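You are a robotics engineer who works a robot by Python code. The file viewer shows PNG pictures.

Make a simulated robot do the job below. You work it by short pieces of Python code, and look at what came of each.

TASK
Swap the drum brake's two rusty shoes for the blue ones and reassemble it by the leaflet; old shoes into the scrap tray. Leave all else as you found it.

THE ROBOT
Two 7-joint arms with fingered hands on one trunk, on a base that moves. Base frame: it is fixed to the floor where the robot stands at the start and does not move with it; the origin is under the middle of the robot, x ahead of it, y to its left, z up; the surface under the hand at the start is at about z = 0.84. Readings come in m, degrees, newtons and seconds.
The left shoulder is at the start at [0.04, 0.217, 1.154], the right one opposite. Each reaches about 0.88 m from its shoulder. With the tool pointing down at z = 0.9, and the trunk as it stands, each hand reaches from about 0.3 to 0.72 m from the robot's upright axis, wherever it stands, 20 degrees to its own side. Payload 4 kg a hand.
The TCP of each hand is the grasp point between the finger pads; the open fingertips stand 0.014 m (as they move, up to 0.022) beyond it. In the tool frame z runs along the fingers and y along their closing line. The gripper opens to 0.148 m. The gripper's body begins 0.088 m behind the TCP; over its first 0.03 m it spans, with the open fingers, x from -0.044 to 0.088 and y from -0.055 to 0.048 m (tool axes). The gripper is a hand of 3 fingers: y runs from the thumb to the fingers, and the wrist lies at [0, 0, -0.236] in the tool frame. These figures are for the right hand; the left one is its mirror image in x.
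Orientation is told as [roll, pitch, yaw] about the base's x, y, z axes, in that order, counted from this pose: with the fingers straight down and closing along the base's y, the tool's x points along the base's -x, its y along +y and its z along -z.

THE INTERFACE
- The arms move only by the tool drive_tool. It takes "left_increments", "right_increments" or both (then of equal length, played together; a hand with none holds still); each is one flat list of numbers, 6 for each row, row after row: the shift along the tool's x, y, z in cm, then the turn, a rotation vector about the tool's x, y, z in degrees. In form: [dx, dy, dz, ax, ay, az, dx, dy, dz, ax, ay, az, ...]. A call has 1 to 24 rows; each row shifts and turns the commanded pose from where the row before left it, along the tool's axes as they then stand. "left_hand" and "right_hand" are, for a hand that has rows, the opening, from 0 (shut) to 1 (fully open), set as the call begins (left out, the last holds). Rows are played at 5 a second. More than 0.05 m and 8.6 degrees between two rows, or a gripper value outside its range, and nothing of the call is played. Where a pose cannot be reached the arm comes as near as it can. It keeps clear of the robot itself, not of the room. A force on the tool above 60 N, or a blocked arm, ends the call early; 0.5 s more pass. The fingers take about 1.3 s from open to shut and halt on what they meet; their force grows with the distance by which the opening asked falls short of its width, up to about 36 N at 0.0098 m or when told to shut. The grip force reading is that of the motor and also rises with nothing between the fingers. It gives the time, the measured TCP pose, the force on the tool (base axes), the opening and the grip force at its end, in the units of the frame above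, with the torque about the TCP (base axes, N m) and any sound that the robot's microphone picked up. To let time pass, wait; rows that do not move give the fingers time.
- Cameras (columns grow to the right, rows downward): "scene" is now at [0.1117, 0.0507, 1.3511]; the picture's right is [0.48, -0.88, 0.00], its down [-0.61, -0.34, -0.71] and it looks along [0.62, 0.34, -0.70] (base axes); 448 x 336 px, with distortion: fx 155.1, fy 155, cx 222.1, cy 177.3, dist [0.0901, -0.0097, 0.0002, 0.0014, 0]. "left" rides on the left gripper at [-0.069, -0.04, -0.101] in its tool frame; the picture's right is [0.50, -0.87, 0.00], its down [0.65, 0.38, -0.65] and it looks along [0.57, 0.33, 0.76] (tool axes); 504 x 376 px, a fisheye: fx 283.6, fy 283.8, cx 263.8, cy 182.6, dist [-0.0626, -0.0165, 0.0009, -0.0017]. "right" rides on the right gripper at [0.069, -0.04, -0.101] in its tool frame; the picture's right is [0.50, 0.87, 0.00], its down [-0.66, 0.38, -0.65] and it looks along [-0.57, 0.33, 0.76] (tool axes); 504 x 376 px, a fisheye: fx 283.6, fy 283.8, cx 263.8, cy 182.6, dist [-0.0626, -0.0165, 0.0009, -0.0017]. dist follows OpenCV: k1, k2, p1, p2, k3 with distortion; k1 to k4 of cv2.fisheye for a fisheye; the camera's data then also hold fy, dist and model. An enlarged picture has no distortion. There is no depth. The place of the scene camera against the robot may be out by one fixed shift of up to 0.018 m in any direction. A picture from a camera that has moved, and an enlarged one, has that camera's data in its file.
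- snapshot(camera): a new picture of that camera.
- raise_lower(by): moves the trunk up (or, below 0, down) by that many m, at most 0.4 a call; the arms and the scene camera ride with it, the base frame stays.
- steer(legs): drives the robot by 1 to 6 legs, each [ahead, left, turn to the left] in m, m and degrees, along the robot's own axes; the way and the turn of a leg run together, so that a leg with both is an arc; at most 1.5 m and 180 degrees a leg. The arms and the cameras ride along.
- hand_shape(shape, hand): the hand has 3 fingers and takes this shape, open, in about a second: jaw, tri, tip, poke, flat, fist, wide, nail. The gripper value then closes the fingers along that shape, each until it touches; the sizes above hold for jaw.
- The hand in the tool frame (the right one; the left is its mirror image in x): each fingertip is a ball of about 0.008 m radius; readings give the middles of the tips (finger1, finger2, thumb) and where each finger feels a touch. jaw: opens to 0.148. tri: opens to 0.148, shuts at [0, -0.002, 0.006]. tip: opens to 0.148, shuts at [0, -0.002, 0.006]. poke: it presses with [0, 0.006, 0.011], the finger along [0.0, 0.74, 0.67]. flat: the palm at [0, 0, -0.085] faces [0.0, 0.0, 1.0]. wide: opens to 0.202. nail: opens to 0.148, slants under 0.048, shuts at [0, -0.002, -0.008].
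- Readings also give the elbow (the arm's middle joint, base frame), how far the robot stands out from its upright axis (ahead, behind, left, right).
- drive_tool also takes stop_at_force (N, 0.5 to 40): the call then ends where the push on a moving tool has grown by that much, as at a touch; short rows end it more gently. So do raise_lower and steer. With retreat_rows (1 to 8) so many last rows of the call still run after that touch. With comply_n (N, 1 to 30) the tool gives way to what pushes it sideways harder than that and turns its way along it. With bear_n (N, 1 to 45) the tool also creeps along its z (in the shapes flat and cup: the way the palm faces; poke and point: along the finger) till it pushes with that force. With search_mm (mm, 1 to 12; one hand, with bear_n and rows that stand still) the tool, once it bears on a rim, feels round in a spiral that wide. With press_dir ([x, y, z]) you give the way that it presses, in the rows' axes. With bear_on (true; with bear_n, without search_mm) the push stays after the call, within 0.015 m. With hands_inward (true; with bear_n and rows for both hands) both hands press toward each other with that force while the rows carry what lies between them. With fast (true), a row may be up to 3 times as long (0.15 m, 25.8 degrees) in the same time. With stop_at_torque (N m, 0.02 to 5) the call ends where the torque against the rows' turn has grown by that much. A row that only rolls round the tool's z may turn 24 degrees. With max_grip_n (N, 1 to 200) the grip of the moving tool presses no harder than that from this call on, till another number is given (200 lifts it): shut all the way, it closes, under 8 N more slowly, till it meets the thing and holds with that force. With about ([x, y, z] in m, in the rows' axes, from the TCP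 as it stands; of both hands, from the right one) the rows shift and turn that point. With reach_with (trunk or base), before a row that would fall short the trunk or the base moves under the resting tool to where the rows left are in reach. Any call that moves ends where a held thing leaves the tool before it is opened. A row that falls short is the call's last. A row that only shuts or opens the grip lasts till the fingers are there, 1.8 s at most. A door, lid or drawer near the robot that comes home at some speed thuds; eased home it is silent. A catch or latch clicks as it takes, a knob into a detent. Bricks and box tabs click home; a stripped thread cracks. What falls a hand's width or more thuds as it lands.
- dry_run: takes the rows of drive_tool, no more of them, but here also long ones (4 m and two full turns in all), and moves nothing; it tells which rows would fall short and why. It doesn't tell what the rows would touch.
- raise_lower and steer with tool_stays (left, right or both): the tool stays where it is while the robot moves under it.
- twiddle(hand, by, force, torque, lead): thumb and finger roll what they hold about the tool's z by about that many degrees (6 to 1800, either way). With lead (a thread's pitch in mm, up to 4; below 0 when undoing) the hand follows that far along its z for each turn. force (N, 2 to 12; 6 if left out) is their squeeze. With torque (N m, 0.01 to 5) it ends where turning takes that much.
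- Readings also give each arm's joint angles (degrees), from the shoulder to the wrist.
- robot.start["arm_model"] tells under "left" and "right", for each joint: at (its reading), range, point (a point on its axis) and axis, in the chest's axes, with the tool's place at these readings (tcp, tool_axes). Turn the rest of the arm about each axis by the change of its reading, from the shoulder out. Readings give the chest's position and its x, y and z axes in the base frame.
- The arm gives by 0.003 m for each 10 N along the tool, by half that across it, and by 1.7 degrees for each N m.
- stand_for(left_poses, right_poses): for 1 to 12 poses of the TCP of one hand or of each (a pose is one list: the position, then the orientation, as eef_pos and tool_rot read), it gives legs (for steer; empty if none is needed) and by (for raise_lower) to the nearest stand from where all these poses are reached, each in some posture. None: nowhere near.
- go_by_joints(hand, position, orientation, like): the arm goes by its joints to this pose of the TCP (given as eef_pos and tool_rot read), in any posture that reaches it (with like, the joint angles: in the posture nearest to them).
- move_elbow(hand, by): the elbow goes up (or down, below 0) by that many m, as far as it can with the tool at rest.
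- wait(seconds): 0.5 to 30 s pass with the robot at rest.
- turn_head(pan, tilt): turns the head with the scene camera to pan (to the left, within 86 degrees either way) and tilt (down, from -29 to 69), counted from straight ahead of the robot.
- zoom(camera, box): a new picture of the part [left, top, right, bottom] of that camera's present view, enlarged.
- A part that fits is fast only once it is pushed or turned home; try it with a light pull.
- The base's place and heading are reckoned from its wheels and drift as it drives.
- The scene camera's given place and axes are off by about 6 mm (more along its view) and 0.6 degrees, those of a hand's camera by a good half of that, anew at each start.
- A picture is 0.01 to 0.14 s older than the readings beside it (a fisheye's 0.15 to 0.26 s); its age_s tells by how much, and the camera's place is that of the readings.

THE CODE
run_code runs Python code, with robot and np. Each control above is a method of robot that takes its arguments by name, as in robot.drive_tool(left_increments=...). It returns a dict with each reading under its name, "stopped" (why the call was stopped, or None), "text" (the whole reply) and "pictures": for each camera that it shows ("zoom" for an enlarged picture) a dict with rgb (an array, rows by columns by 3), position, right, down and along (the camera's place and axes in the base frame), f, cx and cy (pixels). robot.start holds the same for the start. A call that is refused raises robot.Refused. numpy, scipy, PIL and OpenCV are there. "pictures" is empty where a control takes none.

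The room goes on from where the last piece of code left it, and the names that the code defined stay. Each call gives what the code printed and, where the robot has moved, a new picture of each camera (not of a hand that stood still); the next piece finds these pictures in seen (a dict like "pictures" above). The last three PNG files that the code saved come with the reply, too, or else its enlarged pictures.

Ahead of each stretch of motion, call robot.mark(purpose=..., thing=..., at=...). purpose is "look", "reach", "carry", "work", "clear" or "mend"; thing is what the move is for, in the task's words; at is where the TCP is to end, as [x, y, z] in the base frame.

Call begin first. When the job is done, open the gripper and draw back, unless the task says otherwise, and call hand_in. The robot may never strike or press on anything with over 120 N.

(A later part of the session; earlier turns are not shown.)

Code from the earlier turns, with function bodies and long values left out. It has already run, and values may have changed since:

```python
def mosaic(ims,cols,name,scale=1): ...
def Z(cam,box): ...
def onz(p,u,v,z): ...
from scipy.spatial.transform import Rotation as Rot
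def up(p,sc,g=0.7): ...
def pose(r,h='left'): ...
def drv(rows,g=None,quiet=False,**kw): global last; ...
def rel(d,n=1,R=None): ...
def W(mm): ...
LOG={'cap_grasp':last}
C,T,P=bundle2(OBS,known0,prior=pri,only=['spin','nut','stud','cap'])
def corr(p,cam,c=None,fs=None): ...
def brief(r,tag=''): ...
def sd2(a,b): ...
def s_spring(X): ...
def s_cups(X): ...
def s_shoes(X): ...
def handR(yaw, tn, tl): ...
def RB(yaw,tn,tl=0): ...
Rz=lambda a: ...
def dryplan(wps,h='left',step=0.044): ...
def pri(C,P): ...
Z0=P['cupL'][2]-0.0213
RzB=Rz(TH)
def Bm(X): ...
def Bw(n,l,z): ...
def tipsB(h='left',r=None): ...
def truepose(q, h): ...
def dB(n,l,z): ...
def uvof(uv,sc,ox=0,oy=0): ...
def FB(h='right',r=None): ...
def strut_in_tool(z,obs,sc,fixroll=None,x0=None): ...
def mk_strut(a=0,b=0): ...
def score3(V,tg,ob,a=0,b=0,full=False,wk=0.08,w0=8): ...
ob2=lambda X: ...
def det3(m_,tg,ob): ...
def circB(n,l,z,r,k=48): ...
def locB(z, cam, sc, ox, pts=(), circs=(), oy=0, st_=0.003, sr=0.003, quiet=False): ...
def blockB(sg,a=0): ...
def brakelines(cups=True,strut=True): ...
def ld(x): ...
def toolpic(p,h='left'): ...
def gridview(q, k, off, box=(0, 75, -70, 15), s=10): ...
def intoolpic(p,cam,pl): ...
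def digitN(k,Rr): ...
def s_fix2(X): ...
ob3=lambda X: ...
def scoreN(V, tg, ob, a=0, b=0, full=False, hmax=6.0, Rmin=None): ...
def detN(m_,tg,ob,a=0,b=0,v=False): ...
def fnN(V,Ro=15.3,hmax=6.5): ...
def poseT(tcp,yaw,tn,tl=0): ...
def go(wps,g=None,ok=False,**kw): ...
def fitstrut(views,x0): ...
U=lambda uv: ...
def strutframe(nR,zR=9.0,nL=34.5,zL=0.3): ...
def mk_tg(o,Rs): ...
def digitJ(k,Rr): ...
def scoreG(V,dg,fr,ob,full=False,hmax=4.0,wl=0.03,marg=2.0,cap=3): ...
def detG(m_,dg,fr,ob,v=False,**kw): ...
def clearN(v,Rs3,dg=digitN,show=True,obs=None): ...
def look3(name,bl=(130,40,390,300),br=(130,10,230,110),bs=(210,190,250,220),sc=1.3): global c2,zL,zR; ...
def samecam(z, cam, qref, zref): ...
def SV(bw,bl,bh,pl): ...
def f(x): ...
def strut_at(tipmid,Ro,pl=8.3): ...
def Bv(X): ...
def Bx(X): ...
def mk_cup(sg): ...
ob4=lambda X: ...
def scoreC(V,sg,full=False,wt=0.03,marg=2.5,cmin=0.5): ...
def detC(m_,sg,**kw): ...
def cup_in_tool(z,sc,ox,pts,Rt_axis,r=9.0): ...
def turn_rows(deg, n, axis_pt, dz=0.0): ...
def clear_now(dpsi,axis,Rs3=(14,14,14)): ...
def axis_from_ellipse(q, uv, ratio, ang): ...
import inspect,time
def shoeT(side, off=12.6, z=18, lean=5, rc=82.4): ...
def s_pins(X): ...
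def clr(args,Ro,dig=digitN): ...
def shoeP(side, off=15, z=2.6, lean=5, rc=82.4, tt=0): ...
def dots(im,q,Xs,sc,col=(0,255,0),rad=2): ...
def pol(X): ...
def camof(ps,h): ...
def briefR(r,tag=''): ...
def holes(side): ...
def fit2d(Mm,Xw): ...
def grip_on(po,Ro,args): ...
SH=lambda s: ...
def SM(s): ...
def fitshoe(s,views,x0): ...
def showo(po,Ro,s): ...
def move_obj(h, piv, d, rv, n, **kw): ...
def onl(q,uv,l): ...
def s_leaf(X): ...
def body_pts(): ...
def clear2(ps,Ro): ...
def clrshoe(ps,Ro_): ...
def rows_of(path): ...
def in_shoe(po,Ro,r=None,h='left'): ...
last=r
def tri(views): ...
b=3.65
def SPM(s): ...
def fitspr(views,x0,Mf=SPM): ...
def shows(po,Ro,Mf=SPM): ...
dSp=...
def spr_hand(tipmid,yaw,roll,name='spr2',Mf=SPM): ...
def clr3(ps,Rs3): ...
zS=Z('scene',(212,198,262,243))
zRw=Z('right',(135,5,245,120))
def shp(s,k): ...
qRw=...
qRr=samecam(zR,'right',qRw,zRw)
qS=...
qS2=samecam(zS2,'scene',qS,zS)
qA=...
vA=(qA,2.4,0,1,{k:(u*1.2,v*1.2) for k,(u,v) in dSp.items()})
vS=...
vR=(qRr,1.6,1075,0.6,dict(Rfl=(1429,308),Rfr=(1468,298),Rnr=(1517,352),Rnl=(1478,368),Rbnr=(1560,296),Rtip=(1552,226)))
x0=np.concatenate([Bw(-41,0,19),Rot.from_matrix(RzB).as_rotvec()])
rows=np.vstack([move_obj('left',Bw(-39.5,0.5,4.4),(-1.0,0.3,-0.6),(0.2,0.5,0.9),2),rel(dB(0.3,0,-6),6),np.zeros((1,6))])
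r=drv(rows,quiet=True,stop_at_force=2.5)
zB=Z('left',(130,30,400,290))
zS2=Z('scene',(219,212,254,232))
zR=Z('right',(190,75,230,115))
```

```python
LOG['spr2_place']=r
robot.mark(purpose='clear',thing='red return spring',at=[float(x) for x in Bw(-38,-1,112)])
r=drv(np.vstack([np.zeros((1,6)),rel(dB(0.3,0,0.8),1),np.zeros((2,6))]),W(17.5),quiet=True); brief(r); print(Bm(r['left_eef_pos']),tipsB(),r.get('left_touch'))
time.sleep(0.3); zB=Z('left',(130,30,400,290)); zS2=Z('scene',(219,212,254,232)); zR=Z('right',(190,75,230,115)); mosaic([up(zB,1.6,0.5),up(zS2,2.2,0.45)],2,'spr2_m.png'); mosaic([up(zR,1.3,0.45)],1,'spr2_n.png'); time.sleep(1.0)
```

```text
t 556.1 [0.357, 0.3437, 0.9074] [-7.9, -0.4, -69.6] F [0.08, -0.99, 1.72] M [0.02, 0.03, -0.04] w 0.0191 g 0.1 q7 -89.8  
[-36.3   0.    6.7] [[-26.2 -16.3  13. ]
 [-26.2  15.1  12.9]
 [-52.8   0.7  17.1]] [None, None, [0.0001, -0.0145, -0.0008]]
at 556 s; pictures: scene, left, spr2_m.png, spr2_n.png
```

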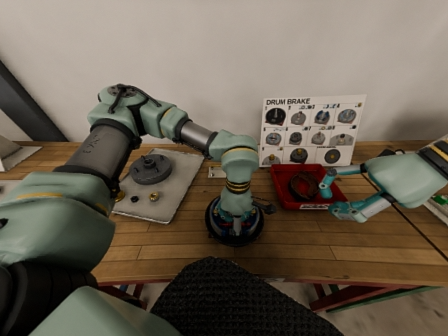

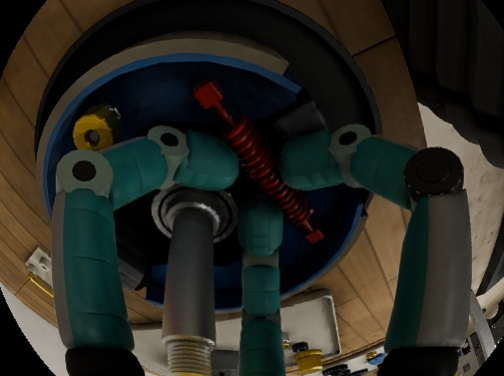

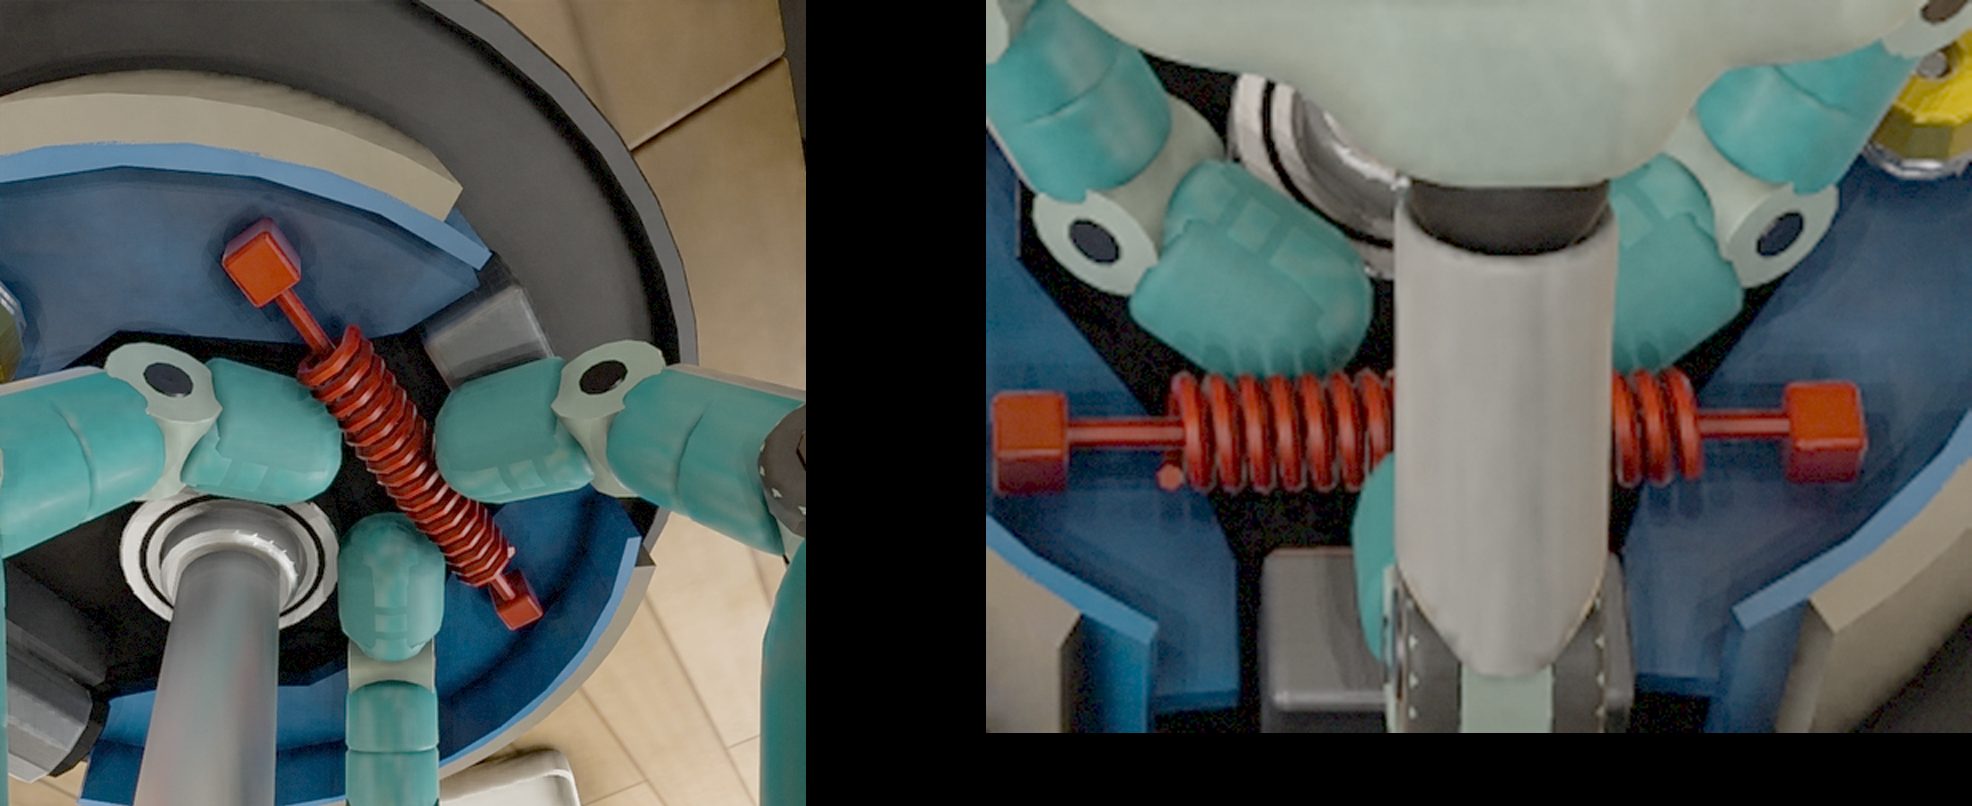

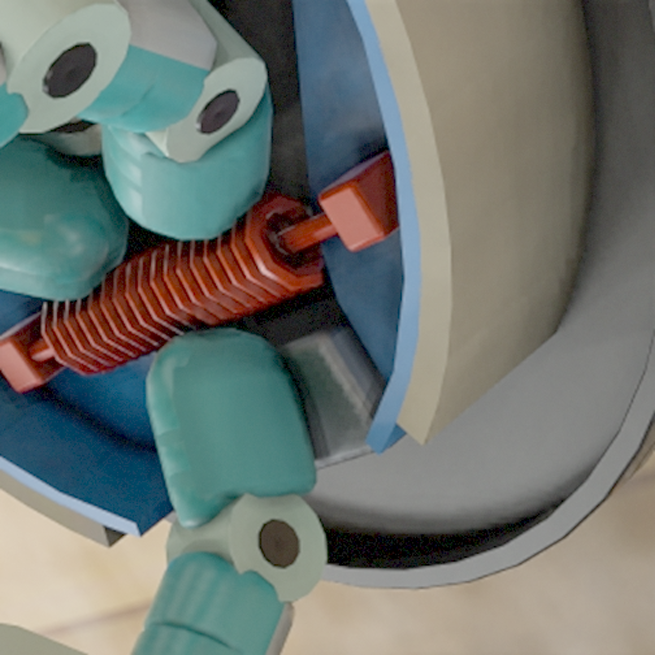

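```python
def strut_grip(yaw,tn,tl,lg,rz,y0,h=3.0,n0=34.5):
    Rm=handR(yaw,tn,tl); return np.array([n0,lg,11+rz])-Rm@np.array([0,y0,-h]),Rm
def sclear(yaw,tn,tl,lg,rz,h=3.0,det=False):
    out=[]
    for y0,Rs3 in ((-7.2,(7.6,7.6,16.7)),(-4.5,(15.,15.,15.))):
        p_,Rm=strut_grip(yaw,tn,tl,lg,rz,y0,h); o=[]
        for k in range(3):
            pts,rad=digitN(k,np.array(Rs3[k])); X=p_+pts@Rm.T
            o.append(min(float((f(X)-rad).min()) for f in (s_fix2,s_shoes,s_cups,s_spring)))
        top=(np.array([0,0,85.])-p_)@Rm; o.append(float(sd2(np.hypot(top[0],top[1])-50,top[2]+85)-7)); out.append(o)
    return np.round(out,1) if det else np.min(out)
import itertools
for rz in (0,2,3.5,5):
    for tn in (12,18,24,30,36):
        best=max(((sclear(yaw,tn,tl,lg,rz),yaw,tl,lg) for yaw in (-93,-90,-87) for tl in (-6,-3,0,3,6) for lg in (-26,-29,-32,-35)))
        print(rz,tn,np.round(best,1))
```

```text
0 12 [ -5.1 -87.    3.  -26. ]
0 18 [ -3.9 -87.    6.  -26. ]
0 24 [ -3.6 -90.    6.  -26. ]
0 30 [ -3. -87.   6. -29.]
0 36 [ -3.8 -90.    6.  -32. ]
2 12 [ -3.7 -87.    3.  -26. ]
2 18 [ -2.4 -87.    6.  -26. ]
2 24 [ -1.8 -87.    6.  -26. ]
2 30 [ -1.3 -87.    6.  -29. ]
2 36 [ -3.3 -93.    6.  -35. ]
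3.5 12 [ -2.5 -87.    3.  -26. ]
3.5 18 [ -1.2 -87.    3.  -29. ]
3.5 24 [ -0.4 -87.    6.  -26. ]
3.5 30 [  0.1 -87.    6.  -32. ]
3.5 36 [ -2.8 -93.    6.  -35. ]
5 12 [ -1.4 -87.    3.  -26. ]
5 18 [  0.1 -87.    3.  -26. ]
5 24 [  0.7 -87.    6.  -29. ]
5 30 [  1.5 -87.    6.  -32. ]
5 36 [ -2.1 -87.    0.  -32. ]
at 556 s; pictures: none, as the robot has not moved
```

```python
for c in [(-88,22,4,-28,5.5,4),(-87,24,5,-29,5.5,4),(-87,26,6,-30,5.5,4),(-88,28,5,-30,5.5,4),(-90,26,5,-30,5.5,4),(-90,26,3,-31,5.5,4)]: print(c,sclear(*c,det=True).tolist())
sockets=[Bm(P[k]) for k in ('p02','p03','p00','p01')]
def s_hold(X):
    d=X[...,2]+55.5
    for s_ in sockets: d=np.minimum(d,sd2(np.hypot(X[...,0]-s_[0],X[...,1]-s_[1])-8.3,X[...,2]+47.4))
    return d
for tn,tl in ((25,7),(22,7)):
    Rm=handR(-90,tn,tl); p_=np.array([291.5,38.6-29.5,-47.4+9.3])-Rm@np.array([0,-4.0,-3.0]); o=[]
    for k in range(3):
        for Rr_ in (13.,18.):
            pts,rad=digitN(k,np.array(Rr_)); X=p_+pts@Rm.T; o.append(round(float((s_hold(X)-rad).min()),1))
    print(tn,tl,p_.round(1),o)
```

```text
(-88, 22, 4, -28, 5.5, 4) [[3.2, 1.0, 2.4, -0.4], [0.6, 0.5, 2.1, -0.4]]
(-87, 24, 5, -29, 5.5, 4) [[3.4, 1.9, 2.8, 0.1], [0.6, 1.3, 2.6, 0.1]]
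(-87, 26, 6, -30, 5.5, 4) [[3.3, 2.8, 3.1, 0.7], [0.5, 2.1, 2.9, 0.7]]
(-88, 28, 5, -30, 5.5, 4) [[4.0, 3.1, 2.0, 0.1], [1.2, 2.2, 1.8, 0.1]]
(-90, 26, 5, -30, 5.5, 4) [[3.2, 2.5, 1.8, 0.1], [0.4, 1.6, 1.5, 0.1]]
(-90, 26, 3, -31, 5.5, 4) [[3.3, 2.3, 2.5, -1.0], [0.9, 1.4, 2.2, -1.0]]
25 7 [296.4   9.3 -39.1] [7.8, 7.9, 17.6, 19.2, 2.1, -1.1]
22 7 [296.3   9.4 -39.4] [7.5, 7.5, 17.3, 18.8, 3.4, 0.4]
at 556 s; pictures: none, as the robot has not moved
```

```python
import inspect
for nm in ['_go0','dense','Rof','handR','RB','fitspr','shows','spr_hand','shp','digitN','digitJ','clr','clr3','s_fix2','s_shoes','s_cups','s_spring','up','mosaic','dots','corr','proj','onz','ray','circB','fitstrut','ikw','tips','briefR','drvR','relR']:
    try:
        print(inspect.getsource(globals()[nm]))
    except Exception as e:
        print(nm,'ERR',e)
print(SPM); print(P.keys()); print(LOG.keys()); print(sockets)
brief(last)
```

```text
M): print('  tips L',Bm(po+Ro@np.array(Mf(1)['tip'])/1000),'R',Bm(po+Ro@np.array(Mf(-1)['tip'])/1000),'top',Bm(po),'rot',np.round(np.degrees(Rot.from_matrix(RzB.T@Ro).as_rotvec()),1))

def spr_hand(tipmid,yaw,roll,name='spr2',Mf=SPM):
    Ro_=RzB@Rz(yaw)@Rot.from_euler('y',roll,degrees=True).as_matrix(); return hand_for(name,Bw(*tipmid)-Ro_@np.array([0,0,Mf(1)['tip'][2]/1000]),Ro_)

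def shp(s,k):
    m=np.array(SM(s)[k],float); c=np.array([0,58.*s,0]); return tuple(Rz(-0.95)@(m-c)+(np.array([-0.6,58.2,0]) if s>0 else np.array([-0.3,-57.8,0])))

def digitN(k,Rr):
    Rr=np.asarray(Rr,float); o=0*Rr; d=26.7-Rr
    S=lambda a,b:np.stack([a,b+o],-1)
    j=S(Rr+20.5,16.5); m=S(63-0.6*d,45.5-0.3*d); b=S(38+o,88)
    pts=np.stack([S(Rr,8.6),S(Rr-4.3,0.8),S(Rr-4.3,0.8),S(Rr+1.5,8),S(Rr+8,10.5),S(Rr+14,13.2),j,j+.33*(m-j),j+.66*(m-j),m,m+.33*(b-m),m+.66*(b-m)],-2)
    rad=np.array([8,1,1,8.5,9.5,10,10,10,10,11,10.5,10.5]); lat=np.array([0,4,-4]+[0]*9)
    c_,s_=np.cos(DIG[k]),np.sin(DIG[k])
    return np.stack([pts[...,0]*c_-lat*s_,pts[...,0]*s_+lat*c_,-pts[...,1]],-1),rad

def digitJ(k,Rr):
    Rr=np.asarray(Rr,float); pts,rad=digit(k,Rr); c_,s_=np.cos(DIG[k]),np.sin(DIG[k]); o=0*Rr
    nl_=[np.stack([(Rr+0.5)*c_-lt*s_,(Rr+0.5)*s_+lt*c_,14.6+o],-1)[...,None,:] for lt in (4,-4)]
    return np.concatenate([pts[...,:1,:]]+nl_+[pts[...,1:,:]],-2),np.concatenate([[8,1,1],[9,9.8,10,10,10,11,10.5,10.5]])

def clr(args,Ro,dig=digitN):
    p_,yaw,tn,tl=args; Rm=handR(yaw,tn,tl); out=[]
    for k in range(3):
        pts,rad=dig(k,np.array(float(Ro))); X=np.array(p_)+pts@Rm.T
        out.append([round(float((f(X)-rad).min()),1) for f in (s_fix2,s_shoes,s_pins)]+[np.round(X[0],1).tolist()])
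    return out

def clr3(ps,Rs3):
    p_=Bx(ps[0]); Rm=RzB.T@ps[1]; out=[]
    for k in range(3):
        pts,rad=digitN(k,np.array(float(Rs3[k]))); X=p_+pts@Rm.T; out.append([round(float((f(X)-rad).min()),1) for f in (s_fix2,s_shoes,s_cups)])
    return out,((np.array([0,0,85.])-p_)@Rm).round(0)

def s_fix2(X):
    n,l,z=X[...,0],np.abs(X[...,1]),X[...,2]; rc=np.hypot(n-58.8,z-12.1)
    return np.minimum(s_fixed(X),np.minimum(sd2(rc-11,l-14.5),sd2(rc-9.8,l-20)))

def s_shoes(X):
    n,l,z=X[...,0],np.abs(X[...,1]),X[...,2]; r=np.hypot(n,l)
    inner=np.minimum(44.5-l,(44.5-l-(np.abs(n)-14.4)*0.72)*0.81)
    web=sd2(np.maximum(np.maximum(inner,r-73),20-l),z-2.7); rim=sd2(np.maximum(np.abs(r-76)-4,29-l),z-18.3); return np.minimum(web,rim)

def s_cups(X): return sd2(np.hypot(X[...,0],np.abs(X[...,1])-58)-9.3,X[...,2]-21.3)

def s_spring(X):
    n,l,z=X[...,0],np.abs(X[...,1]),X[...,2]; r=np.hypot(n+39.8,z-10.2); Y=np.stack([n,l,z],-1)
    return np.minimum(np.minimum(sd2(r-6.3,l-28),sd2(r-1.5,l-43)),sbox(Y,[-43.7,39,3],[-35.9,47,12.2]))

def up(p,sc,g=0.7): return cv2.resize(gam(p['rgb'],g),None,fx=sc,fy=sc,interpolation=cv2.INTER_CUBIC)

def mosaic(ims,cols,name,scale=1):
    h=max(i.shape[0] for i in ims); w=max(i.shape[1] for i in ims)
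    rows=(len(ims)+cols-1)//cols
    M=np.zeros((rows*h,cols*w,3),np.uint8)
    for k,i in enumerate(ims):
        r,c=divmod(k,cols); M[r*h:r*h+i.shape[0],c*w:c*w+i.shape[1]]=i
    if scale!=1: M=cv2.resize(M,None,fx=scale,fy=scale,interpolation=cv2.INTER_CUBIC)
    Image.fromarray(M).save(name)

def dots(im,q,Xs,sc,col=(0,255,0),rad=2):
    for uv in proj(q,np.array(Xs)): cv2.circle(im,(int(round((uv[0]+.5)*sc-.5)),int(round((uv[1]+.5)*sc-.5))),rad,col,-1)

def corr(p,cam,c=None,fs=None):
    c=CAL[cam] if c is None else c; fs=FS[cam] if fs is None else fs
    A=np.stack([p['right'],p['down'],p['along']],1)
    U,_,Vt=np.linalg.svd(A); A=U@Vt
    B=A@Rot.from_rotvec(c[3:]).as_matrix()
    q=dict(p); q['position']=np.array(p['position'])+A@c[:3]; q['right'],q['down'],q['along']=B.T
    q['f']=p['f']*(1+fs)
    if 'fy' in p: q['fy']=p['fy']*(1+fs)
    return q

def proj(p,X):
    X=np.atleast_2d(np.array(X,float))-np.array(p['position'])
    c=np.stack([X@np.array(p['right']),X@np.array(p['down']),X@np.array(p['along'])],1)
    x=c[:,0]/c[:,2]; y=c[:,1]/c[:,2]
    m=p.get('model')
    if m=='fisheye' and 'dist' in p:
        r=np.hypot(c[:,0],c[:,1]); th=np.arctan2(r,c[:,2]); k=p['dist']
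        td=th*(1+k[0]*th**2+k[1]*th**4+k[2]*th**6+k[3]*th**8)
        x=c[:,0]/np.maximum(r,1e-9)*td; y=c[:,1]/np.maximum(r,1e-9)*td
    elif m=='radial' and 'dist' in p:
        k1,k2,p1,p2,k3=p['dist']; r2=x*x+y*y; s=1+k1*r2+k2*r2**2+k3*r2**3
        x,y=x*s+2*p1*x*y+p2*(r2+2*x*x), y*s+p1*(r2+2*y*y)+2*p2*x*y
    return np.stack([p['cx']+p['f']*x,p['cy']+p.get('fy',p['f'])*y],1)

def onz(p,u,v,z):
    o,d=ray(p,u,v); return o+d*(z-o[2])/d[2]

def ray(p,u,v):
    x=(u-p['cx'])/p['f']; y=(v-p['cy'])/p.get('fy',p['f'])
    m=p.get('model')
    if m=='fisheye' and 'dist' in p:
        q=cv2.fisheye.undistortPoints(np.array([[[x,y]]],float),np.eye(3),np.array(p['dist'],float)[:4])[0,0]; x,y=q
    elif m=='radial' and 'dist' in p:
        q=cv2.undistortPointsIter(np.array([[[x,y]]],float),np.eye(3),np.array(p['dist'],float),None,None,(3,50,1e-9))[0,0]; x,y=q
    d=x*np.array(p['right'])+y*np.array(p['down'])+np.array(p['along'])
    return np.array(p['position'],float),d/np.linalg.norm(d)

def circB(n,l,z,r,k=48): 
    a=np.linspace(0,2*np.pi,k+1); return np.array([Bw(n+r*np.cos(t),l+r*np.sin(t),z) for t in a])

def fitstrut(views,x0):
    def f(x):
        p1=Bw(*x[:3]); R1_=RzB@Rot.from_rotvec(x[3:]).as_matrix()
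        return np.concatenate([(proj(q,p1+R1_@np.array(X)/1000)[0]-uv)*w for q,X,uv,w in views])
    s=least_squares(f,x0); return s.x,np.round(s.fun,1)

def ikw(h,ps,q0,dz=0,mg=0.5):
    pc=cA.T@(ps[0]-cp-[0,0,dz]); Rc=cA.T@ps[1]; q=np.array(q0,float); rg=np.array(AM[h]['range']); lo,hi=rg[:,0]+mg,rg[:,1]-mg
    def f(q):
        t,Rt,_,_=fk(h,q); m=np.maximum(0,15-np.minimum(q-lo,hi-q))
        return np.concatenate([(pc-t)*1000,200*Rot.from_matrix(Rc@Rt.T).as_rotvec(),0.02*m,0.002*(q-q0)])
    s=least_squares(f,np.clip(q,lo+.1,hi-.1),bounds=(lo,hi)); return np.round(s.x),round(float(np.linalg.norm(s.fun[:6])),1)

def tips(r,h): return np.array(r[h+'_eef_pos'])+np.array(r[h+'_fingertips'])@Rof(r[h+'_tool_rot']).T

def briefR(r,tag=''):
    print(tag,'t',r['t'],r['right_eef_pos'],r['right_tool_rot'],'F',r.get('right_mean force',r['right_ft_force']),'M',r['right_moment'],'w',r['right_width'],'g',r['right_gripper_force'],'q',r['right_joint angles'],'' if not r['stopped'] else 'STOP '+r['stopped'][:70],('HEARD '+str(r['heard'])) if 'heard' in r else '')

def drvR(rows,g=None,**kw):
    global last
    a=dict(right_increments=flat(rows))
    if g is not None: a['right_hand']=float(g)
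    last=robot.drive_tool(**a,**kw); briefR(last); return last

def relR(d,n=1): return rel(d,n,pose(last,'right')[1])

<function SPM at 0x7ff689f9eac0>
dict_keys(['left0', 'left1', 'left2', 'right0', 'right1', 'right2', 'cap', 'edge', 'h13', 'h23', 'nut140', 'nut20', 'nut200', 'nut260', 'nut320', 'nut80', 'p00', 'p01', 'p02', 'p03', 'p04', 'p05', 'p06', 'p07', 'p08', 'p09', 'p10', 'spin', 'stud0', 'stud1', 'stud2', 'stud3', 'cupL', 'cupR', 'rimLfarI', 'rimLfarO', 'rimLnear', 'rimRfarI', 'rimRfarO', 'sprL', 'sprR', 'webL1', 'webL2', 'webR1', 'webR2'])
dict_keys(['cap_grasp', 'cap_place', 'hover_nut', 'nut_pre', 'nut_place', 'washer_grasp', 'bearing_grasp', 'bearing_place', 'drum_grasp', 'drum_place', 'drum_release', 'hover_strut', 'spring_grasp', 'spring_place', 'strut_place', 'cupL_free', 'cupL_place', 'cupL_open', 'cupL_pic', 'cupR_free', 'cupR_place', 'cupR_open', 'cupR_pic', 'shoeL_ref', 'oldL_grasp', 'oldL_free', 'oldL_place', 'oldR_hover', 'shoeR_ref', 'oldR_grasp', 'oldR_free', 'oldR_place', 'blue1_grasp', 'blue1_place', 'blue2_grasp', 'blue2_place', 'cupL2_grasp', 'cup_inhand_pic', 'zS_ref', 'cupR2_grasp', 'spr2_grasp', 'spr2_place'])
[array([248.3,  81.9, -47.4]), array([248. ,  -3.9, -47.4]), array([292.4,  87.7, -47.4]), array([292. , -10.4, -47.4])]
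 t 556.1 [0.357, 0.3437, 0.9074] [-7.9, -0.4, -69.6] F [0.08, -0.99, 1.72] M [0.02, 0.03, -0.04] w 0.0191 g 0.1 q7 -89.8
at 556 s; pictures: none, as the robot has not moved
```

```python
import time
from PIL import Image
s=robot.snapshot(camera='scene')['pictures']['scene']
l=robot.snapshot(camera='left')['pictures']['left']
r_=robot.snapshot(camera='right')['pictures']['right']
Image.fromarray(s['rgb']).resize((1344,1008),Image.LANCZOS).save('c10_scene.png')
Image.fromarray(l['rgb']).resize((1008,752),Image.LANCZOS).save('c10_left.png')
Image.fromarray(r_['rgb']).resize((1008,752),Image.LANCZOS).save('c10_right.png')
time.sleep(0.8)
```

```text
at 556 s; pictures: c10_scene.png, c10_left.png, c10_right.png
```

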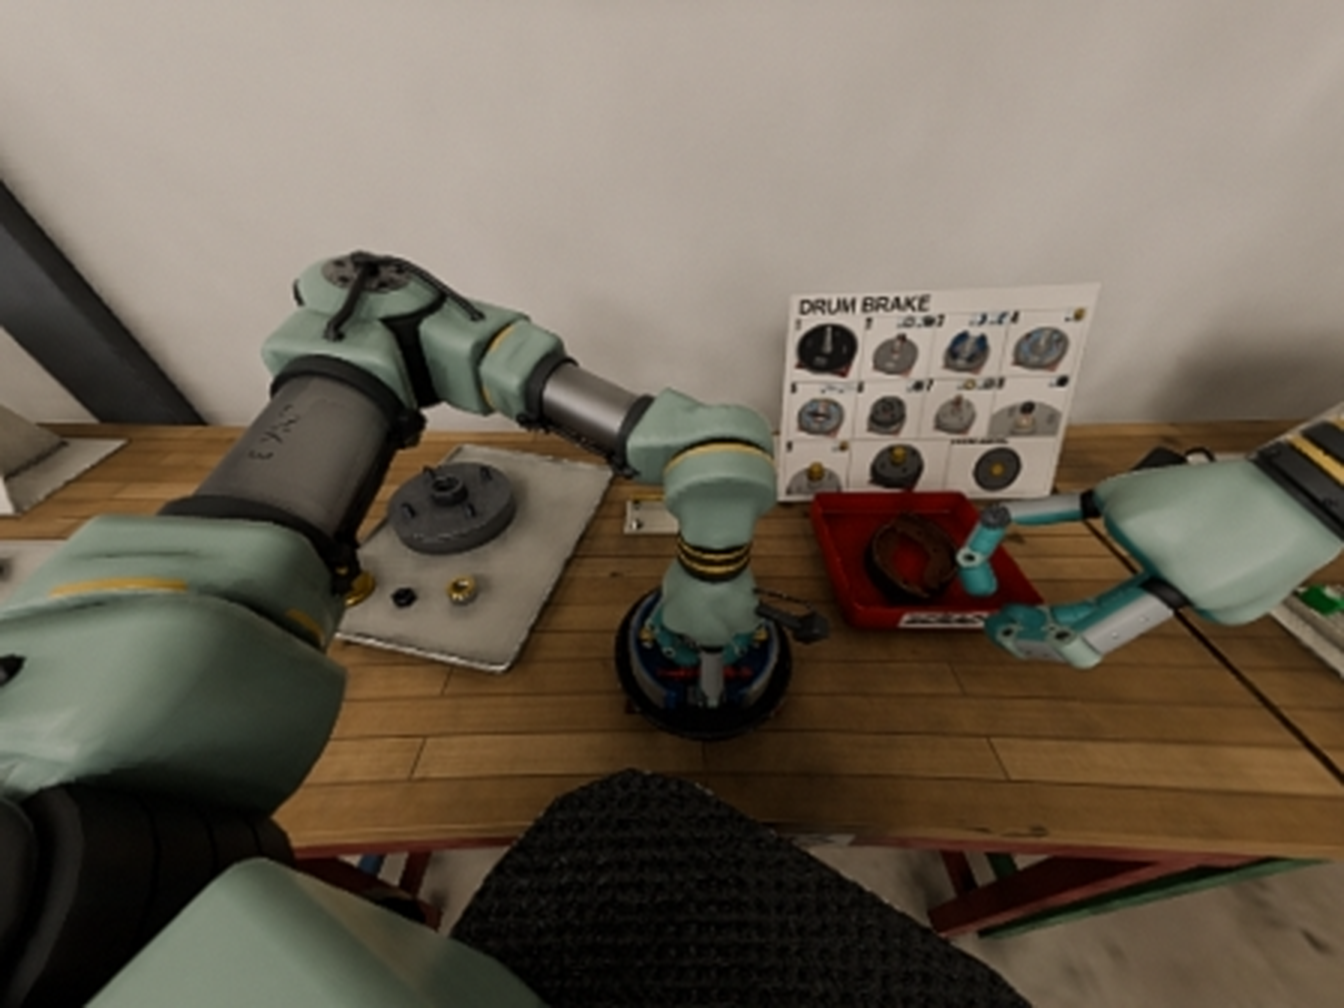

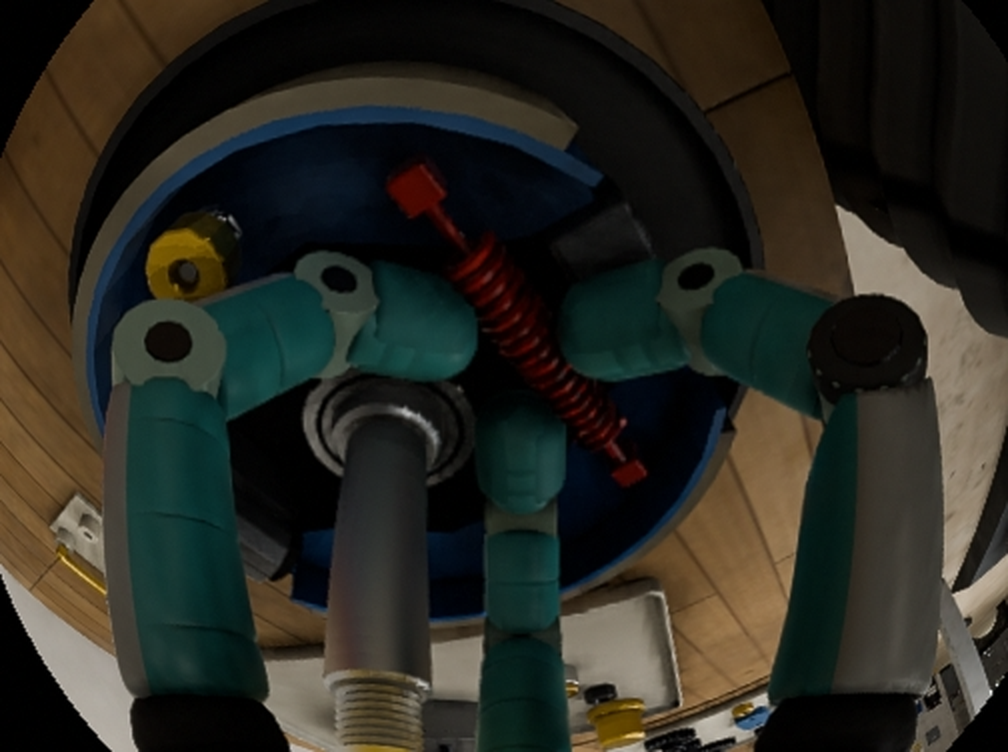

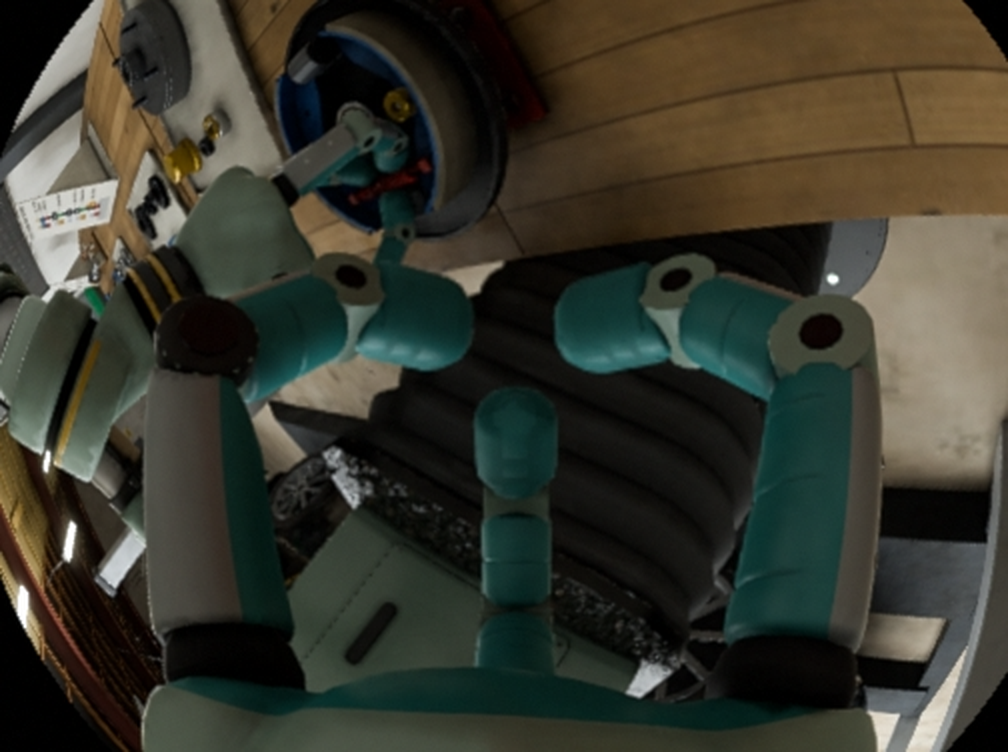

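```python
print(LOG['strut_place']); print(LOG['hover_strut'] if not isinstance(LOG['hover_strut'],dict) else 'dict')
print(last['left_fingertips'], tipsB())
print(last['left_joint angles'])
```

```text
{'stopped': None, 'text': "t: 308.9\nleft_eef_pos: [0.6655, 0.4781, 0.8593]\nleft_tool_rot: [5.3, 13.4, -67.3]\nleft_ft_force: [-0.5, -0.7, 0.1]\nleft_moment: [0.01, -0.05, 0.01]\nleft_width: 0.006\nleft_gripper_force: 9.7\nleft_shape: nail\nleft_fingertips: [[-0.0087, 0.0055, -0.0099], [0.0042, 0.004, -0.0091], [0.0, -0.0131, -0.0081]]\nleft_touch: [-, [0.0008, 0.001, -0.0059], [0.0007, -0.0077, -0.007]]\nleft_joint angles: [96.6, 20.5, -125.8, 51.1, -102.8, 91.7, -150.0]\nleft_elbow: [0.4215, 0.5321, 1.1823]\nright_eef_pos: [0.4045, 0.1449, 1.0494]\nright_tool_rot: [-24.0, -22.9, 147.3]\nright_ft_force: [0.0, 1.1, 0.5]\nright_moment: [-0.01, 0.02, 0.03]\nright_width: 0.0308\nright_gripper_force: 0.2\nright_shape: jaw\nright_fingertips: [[0.0216, 0.0115, 0.0053], [-0.021, 0.011, 0.0066], [-0.0001, -0.0239, 0.0059]]\nright_joint angles: [111.2, 40.4, -101.5, 108.9, -72.1, 74.0, -20.5]\nright_elbow: [0.2487, -0.2026, 1.2509]\nleft joints allow a turn about the tool's z of: [20.0, -330.0]\ntrunk travel left (down, up): [-0.324, 0.182]\nrobot x, y, heading: [-0.0082, 0.2657, -7.9]\nstands out: [0.702, 0.276, 0.4, 0.5]\nchest position: [-0.0046, 0.2687, 1.1533]\nchest axes: [[0.9905, -0.1374, -0.0052], [0.1374, 0.9905, 0.0001], [0.0052, -0.0008, 1.0]]\nhead pan, tilt: [29.0, 44.4]", 't': 308.9, 'left_eef_pos': [0.6655, 0.4781, 0.8593], 'left_tool_rot': [5.3, 13.4, -67.3], 'left_ft_force': [-0.5, -0.7, 0.1], 'left_moment': [0.01, -0.05, 0.01], 'left_width': 0.006, 'left_gripper_force': 9.7, 'left_shape': 'nail', 'left_fingertips': [[-0.0087, 0.0055, -0.0099], [0.0042, 0.004,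 -0.0091], [0.0, -0.0131, -0.0081]], 'left_touch': [None, [0.0008, 0.001, -0.0059], [0.0007, -0.0077, -0.007]], 'left_joint angles': [96.6, 20.5, -125.8, 51.1, -102.8, 91.7, -150.0], 'left_elbow': [0.4215, 0.5321, 1.1823], 'right_eef_pos': [0.4045, 0.1449, 1.0494], 'right_tool_rot': [-24.0, -22.9, 147.3], 'right_ft_force': [0.0, 1.1, 0.5], 'right_moment': [-0.01, 0.02, 0.03], 'right_width': 0.0308, 'right_gripper_force': 0.2, 'right_shape': 'jaw', 'right_fingertips': [[0.0216, 0.0115, 0.0053], [-0.021, 0.011, 0.0066], [-0.0001, -0.0239, 0.0059]], 'right_joint angles': [111.2, 40.4, -101.5, 108.9, -72.1, 74.0, -20.5], 'right_elbow': [0.2487, -0.2026, 1.2509], "left joints allow a turn about the tool's z of": [20.0, -330.0], 'trunk travel left (down, up)': [-0.324, 0.182], 'robot x, y, heading': [-0.0082, 0.2657, -7.9], 'stands out': [0.702, 0.276, 0.4, 0.5], 'chest position': [-0.0046, 0.2687, 1.1533], 'chest axes': [[0.9905, -0.1374, -0.0052], [0.1374, 0.9905, 0.0001], [0.0052, -0.0008, 1.0]], 'head pan, tilt': [29.0, 44.4]}
dict
[[-0.0163, 0.0093, -0.0076], [0.0151, 0.009, -0.0077], [0.0004, -0.0178, -0.0081]] [[-26.2 -16.3  13. ]
 [-26.2  15.1  12.9]
 [-52.8   0.7  17.1]]
[98.8, 37.5, -103.2, 128.1, -109.1, 90.0, -89.8]
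at 556 s; pictures: none, as the robot has not moved
```

```python
p,R=pose(last)
zB=RzB.T@R[:,2]; print('finger dir',np.round(np.degrees(np.arcsin(zB[:2])),1))
for dz in (0,3,6,10,20,40,60,80,100):
    dn=-min(dz,6)/3
    print(dz,clr3((p+dB(dn,0,dz),R),(18.5,18,17.8)))
# hover and grasp poses at the holder
for att in [(-90,22,7),(-87,26,6),(-90,24,6)]:
    Rm=handR(*att); rod=np.array([292.1,9.2,-38.7])
    tcp=rod-Rm@np.array([0,-4.5,-2.0])
    o=[]
    for k in range(3):
        pts,rad=digitN(k,np.array(17.0)); X=tcp+pts@Rm.T; o.append(round(float((s_hold(X)-rad).min()),1))
    print(att,tcp.round(1),o)
```

```text
finger dir [-7.9 -0.3]
0 ([[2.9, 8.4, 4.4], [2.5, 8.5, 4.3], [0.4, 16.0, 60.9]], array([ -0.,  25., -83.]))
3 ([[5.2, 10.5, 6.6], [4.8, 10.6, 6.3], [3.4, 17.5, 61.6]], array([ -0.,  27., -80.]))
6 ([[7.8, 12.6, 9.0], [7.4, 12.7, 8.7], [6.1, 19.2, 62.3]], array([ -0.,  28., -77.]))
10 ([[10.7, 16.1, 12.0], [10.4, 16.1, 11.7], [10.0, 21.6, 62.6]], array([ -0.,  29., -73.]))
20 ([[14.7, 25.3, 18.0], [14.3, 25.2, 17.8], [20.0, 25.9, 64.1]], array([ -0.,  30., -63.]))
40 ([[14.7, 43.9, 34.2], [14.3, 43.9, 33.9], [37.8, 38.7, 70.0]], array([  0.,  33., -43.]))
60 ([[15.2, 58.7, 52.5], [14.8, 58.6, 52.3], [38.4, 55.7, 80.0]], array([  0.,  35., -23.]))
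80 ([[18.3, 75.9, 71.0], [18.0, 75.8, 70.8], [41.4, 74.2, 93.2]], array([ 0., 38., -4.]))
100 ([[29.6, 94.2, 90.1], [29.3, 94.1, 89.8], [49.8, 93.3, 108.5]], array([ 0., 41., 16.]))
(-90, 22, 7) [297.    9.3 -38.9] [8.0, 19.0, 1.6]
(-87, 26, 6) [297.    9.5 -38.5] [9.2, 19.0, -1.3]
(-90, 24, 6) [297.    9.3 -38.7] [8.5, 19.0, 0.6]
at 556 s; pictures: none, as the robot has not moved
```

```python
p,R=pose(last)
att=(-90,22,7); Rg=RB(*att); pg=Bw(297.0,9.3,-38.9)
hov=pg-Rg[:,2]*0.030
Rmid=RB(-90,-2,1)
wps=[(p+dB(-2,0,12),R),(Bw(-38,0,112),R),(Bw(60,2,116),RB(-90,4,3)),(Bw(262,4,45),Rg),(hov,Rg)]
print(dryplan(wps))
robot.mark(purpose='clear',thing='red spring',at=list(Bw(-38,0,112)))
r=go([(p+dB(-2,0,14),R)],n=2)
robot.mark(purpose='reach',thing='gold strut',at=list(pg))
r=go(wps[1:],tail=2,step=0.042)
time.sleep(0.3)
zL=Z('left',[130,40,390,260]); zR=Z('right',[130,0,270,120])
print(zL['rgb'].shape,zR['rgb'].shape)
Image.fromarray(up(zL,2)).save('c11_L.png'); Image.fromarray(up(zR,2)).save('c11_R.png'); time.sleep(0.8)
```

```text
('every row is in reach', 13)
  rows 2 err mm [ 0.1 -0.2  0. ] deg [0. 0. 0.]
 t 557.2 [0.3552, 0.3428, 0.9214] [-7.9, -0.4, -69.6] F [-0.1, -0.5, -0.1] M [0.02, 0.02, 0.01] w 0.0189 g 0.0 q7 -90.0  
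  rows 15 err mm [2.9 0.2 0.4] deg [ 0.32 -0.08 -0.15]
 t 560.4 [0.6588, 0.4641, 0.8898] [22.3, 7.1, -67.9] F [0.47, 0.06, -0.19] M [0.01, 0.02, -0.02] w 0.0188 g 0.2 q7 -121.6  
(504, 504, 3) (504, 504, 3)
at 560 s; pictures: scene, left, c11_L.png, c11_R.png
```

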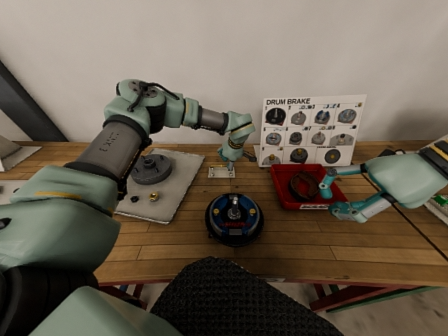

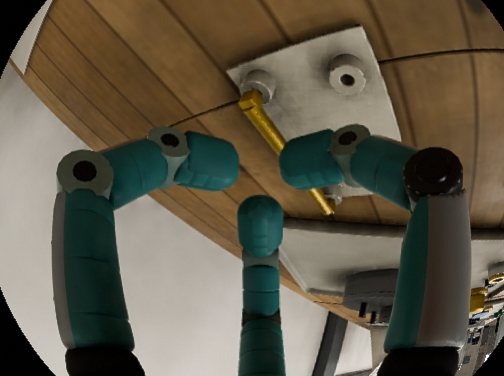

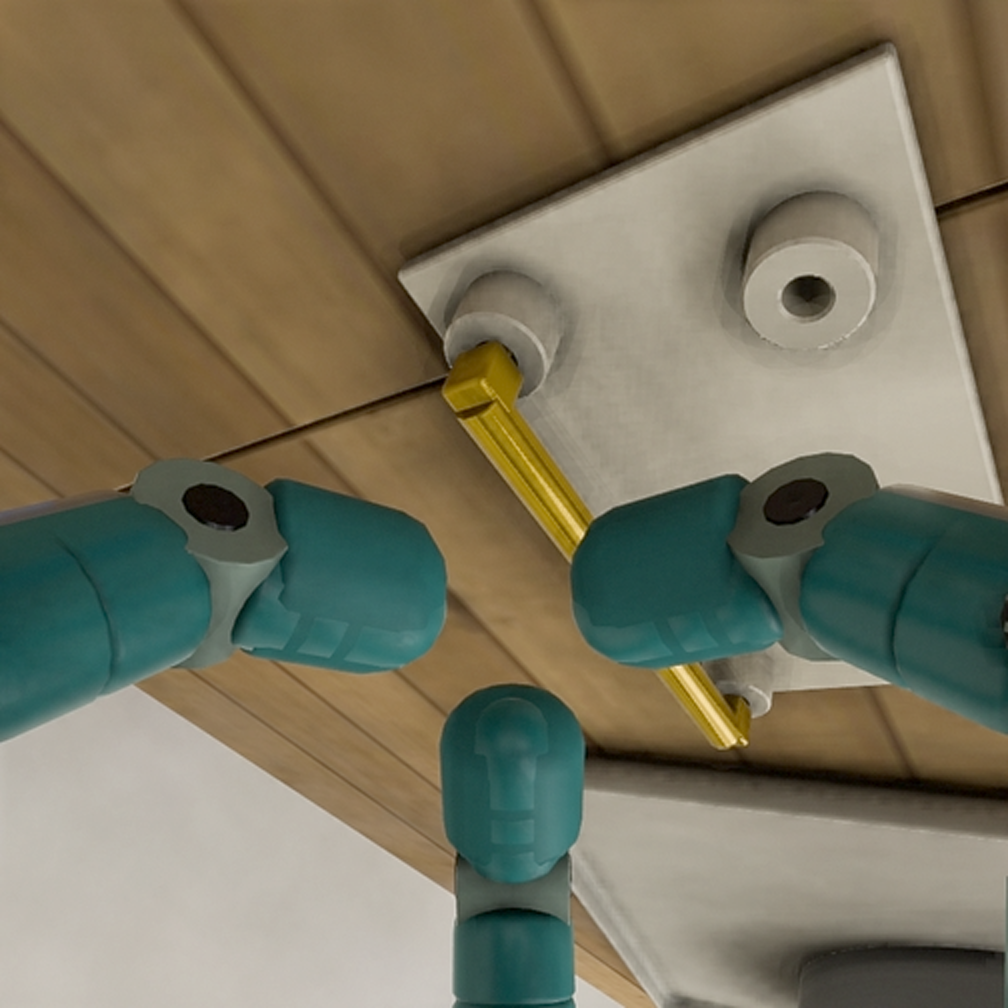

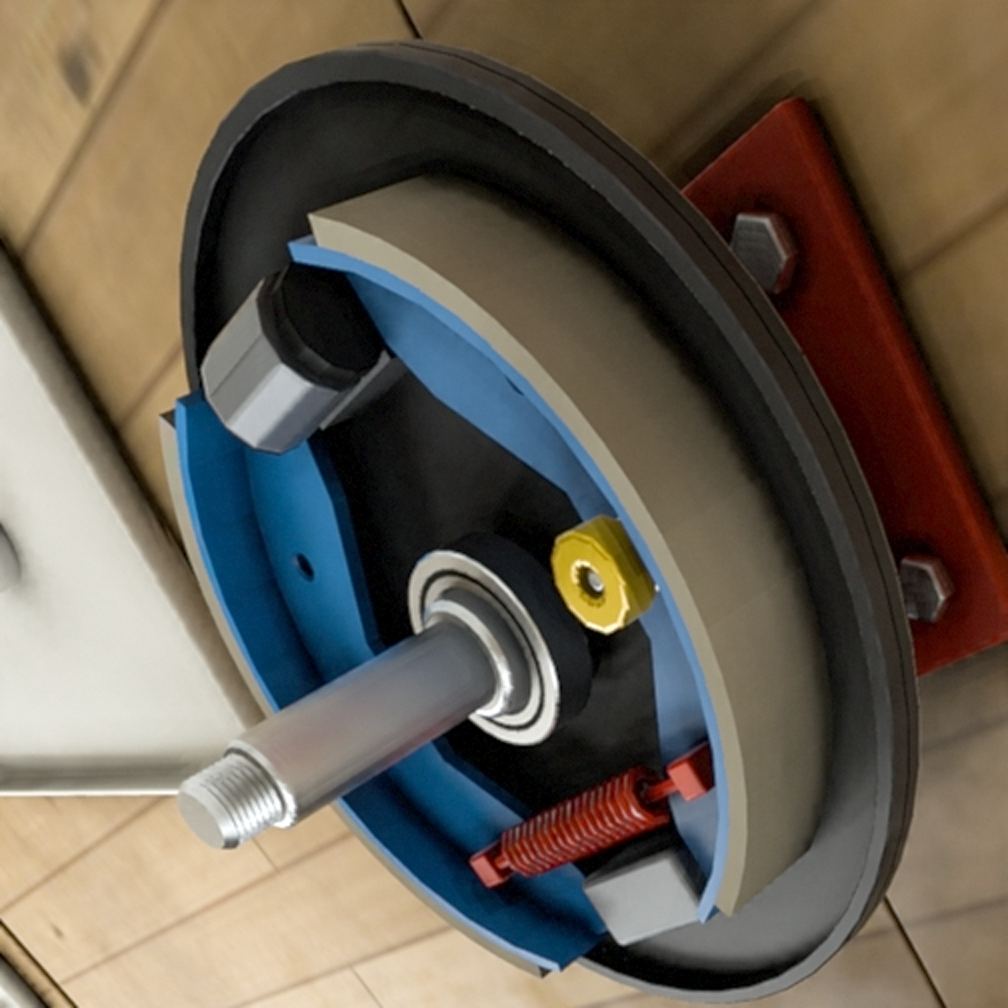

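```python
qL=corr(zL,'left'); im=up(zL,2).copy()
def circ(c,r,k=40): return [Bw(c[0]+r*np.cos(t),c[1]+r*np.sin(t),c[2]) for t in np.linspace(0,2*np.pi,k)]
for s_ in sockets: dots(im,qL,circ(s_,8.3),2,rad=1)
dots(im,qL,[Bw(292.1,y,-38.7) for y in np.linspace(-10.4,87.7,21)],2,col=(255,0,0))
Image.fromarray(im).save('c12_L.png')
qR=corr(zR,'right'); qR['position']=qR['position']+dB(1.2,-3.6,1.9); im=up(zR,2).copy()
dots(im,qR,circB(0,0,8.1,20.7),2,rad=1); dots(im,qR,circB(0,0,84.3,6),2,rad=1); dots(im,qR,circB(0,-58,21.3,9),2,rad=1)
for s in (1,-1):
    c=np.array(shp(s,'strut')); dots(im,qR,circB(c[0],c[1],2.7,3.8,16),2,rad=1,col=(255,255,0))
    dots(im,qR,[Bw(-39.8+a,43*s+b_,11.8) for a in (-3.65,3.65) for b_ in (-3.65,3.65)],2,rad=2,col=(0,255,255))
Image.fromarray(im).save('c12_R.png'); time.sleep(0.8)
print(b, shp(1,'strut'), shp(-1,'strut'), SM(1))
```

```text
3.65 (np.float64(33.74603897288681), np.float64(48.629231646678505), np.float64(2.7)) (np.float64(34.34447660026537), np.float64(-49.37324255162963), np.float64(2.7)) {'pin': (0, 58, 2.7), 'strut': (34.5, 49, 2.7), 'spring': (-39.5, 43, 2.7), 'v1': (14.4, 44.6, 2.7), 'v1b': (-14.4, 44.6, 2.7), 'v2': (40.3, 24.7, 2.7), 'v2b': (-40.3, 24.7, 2.7), 'v3': (51.3, 20.3, 2.7), 'v3b': (-51.3, 20.3, 2.7), 'web': (66, 20.4, 2.7), 'webb': (-66, 20.4, 2.7), 'rim': (66, 29.3, 18.3), 'rimb': (-66, 29.3, 18.3), 'rimo': (68.5, 30.4, 18.3), 'rimob': (-68.5, 30.4, 18.3), 'lin': (68.6, 39.7, 18.3), 'linb': (-68.6, 39.7, 18.3), 'lini': (65, 37.5, 18.3), 'linib': (-65, 37.5, 18.3)}
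at 560 s; pictures: c12_L.png, c12_R.png
```

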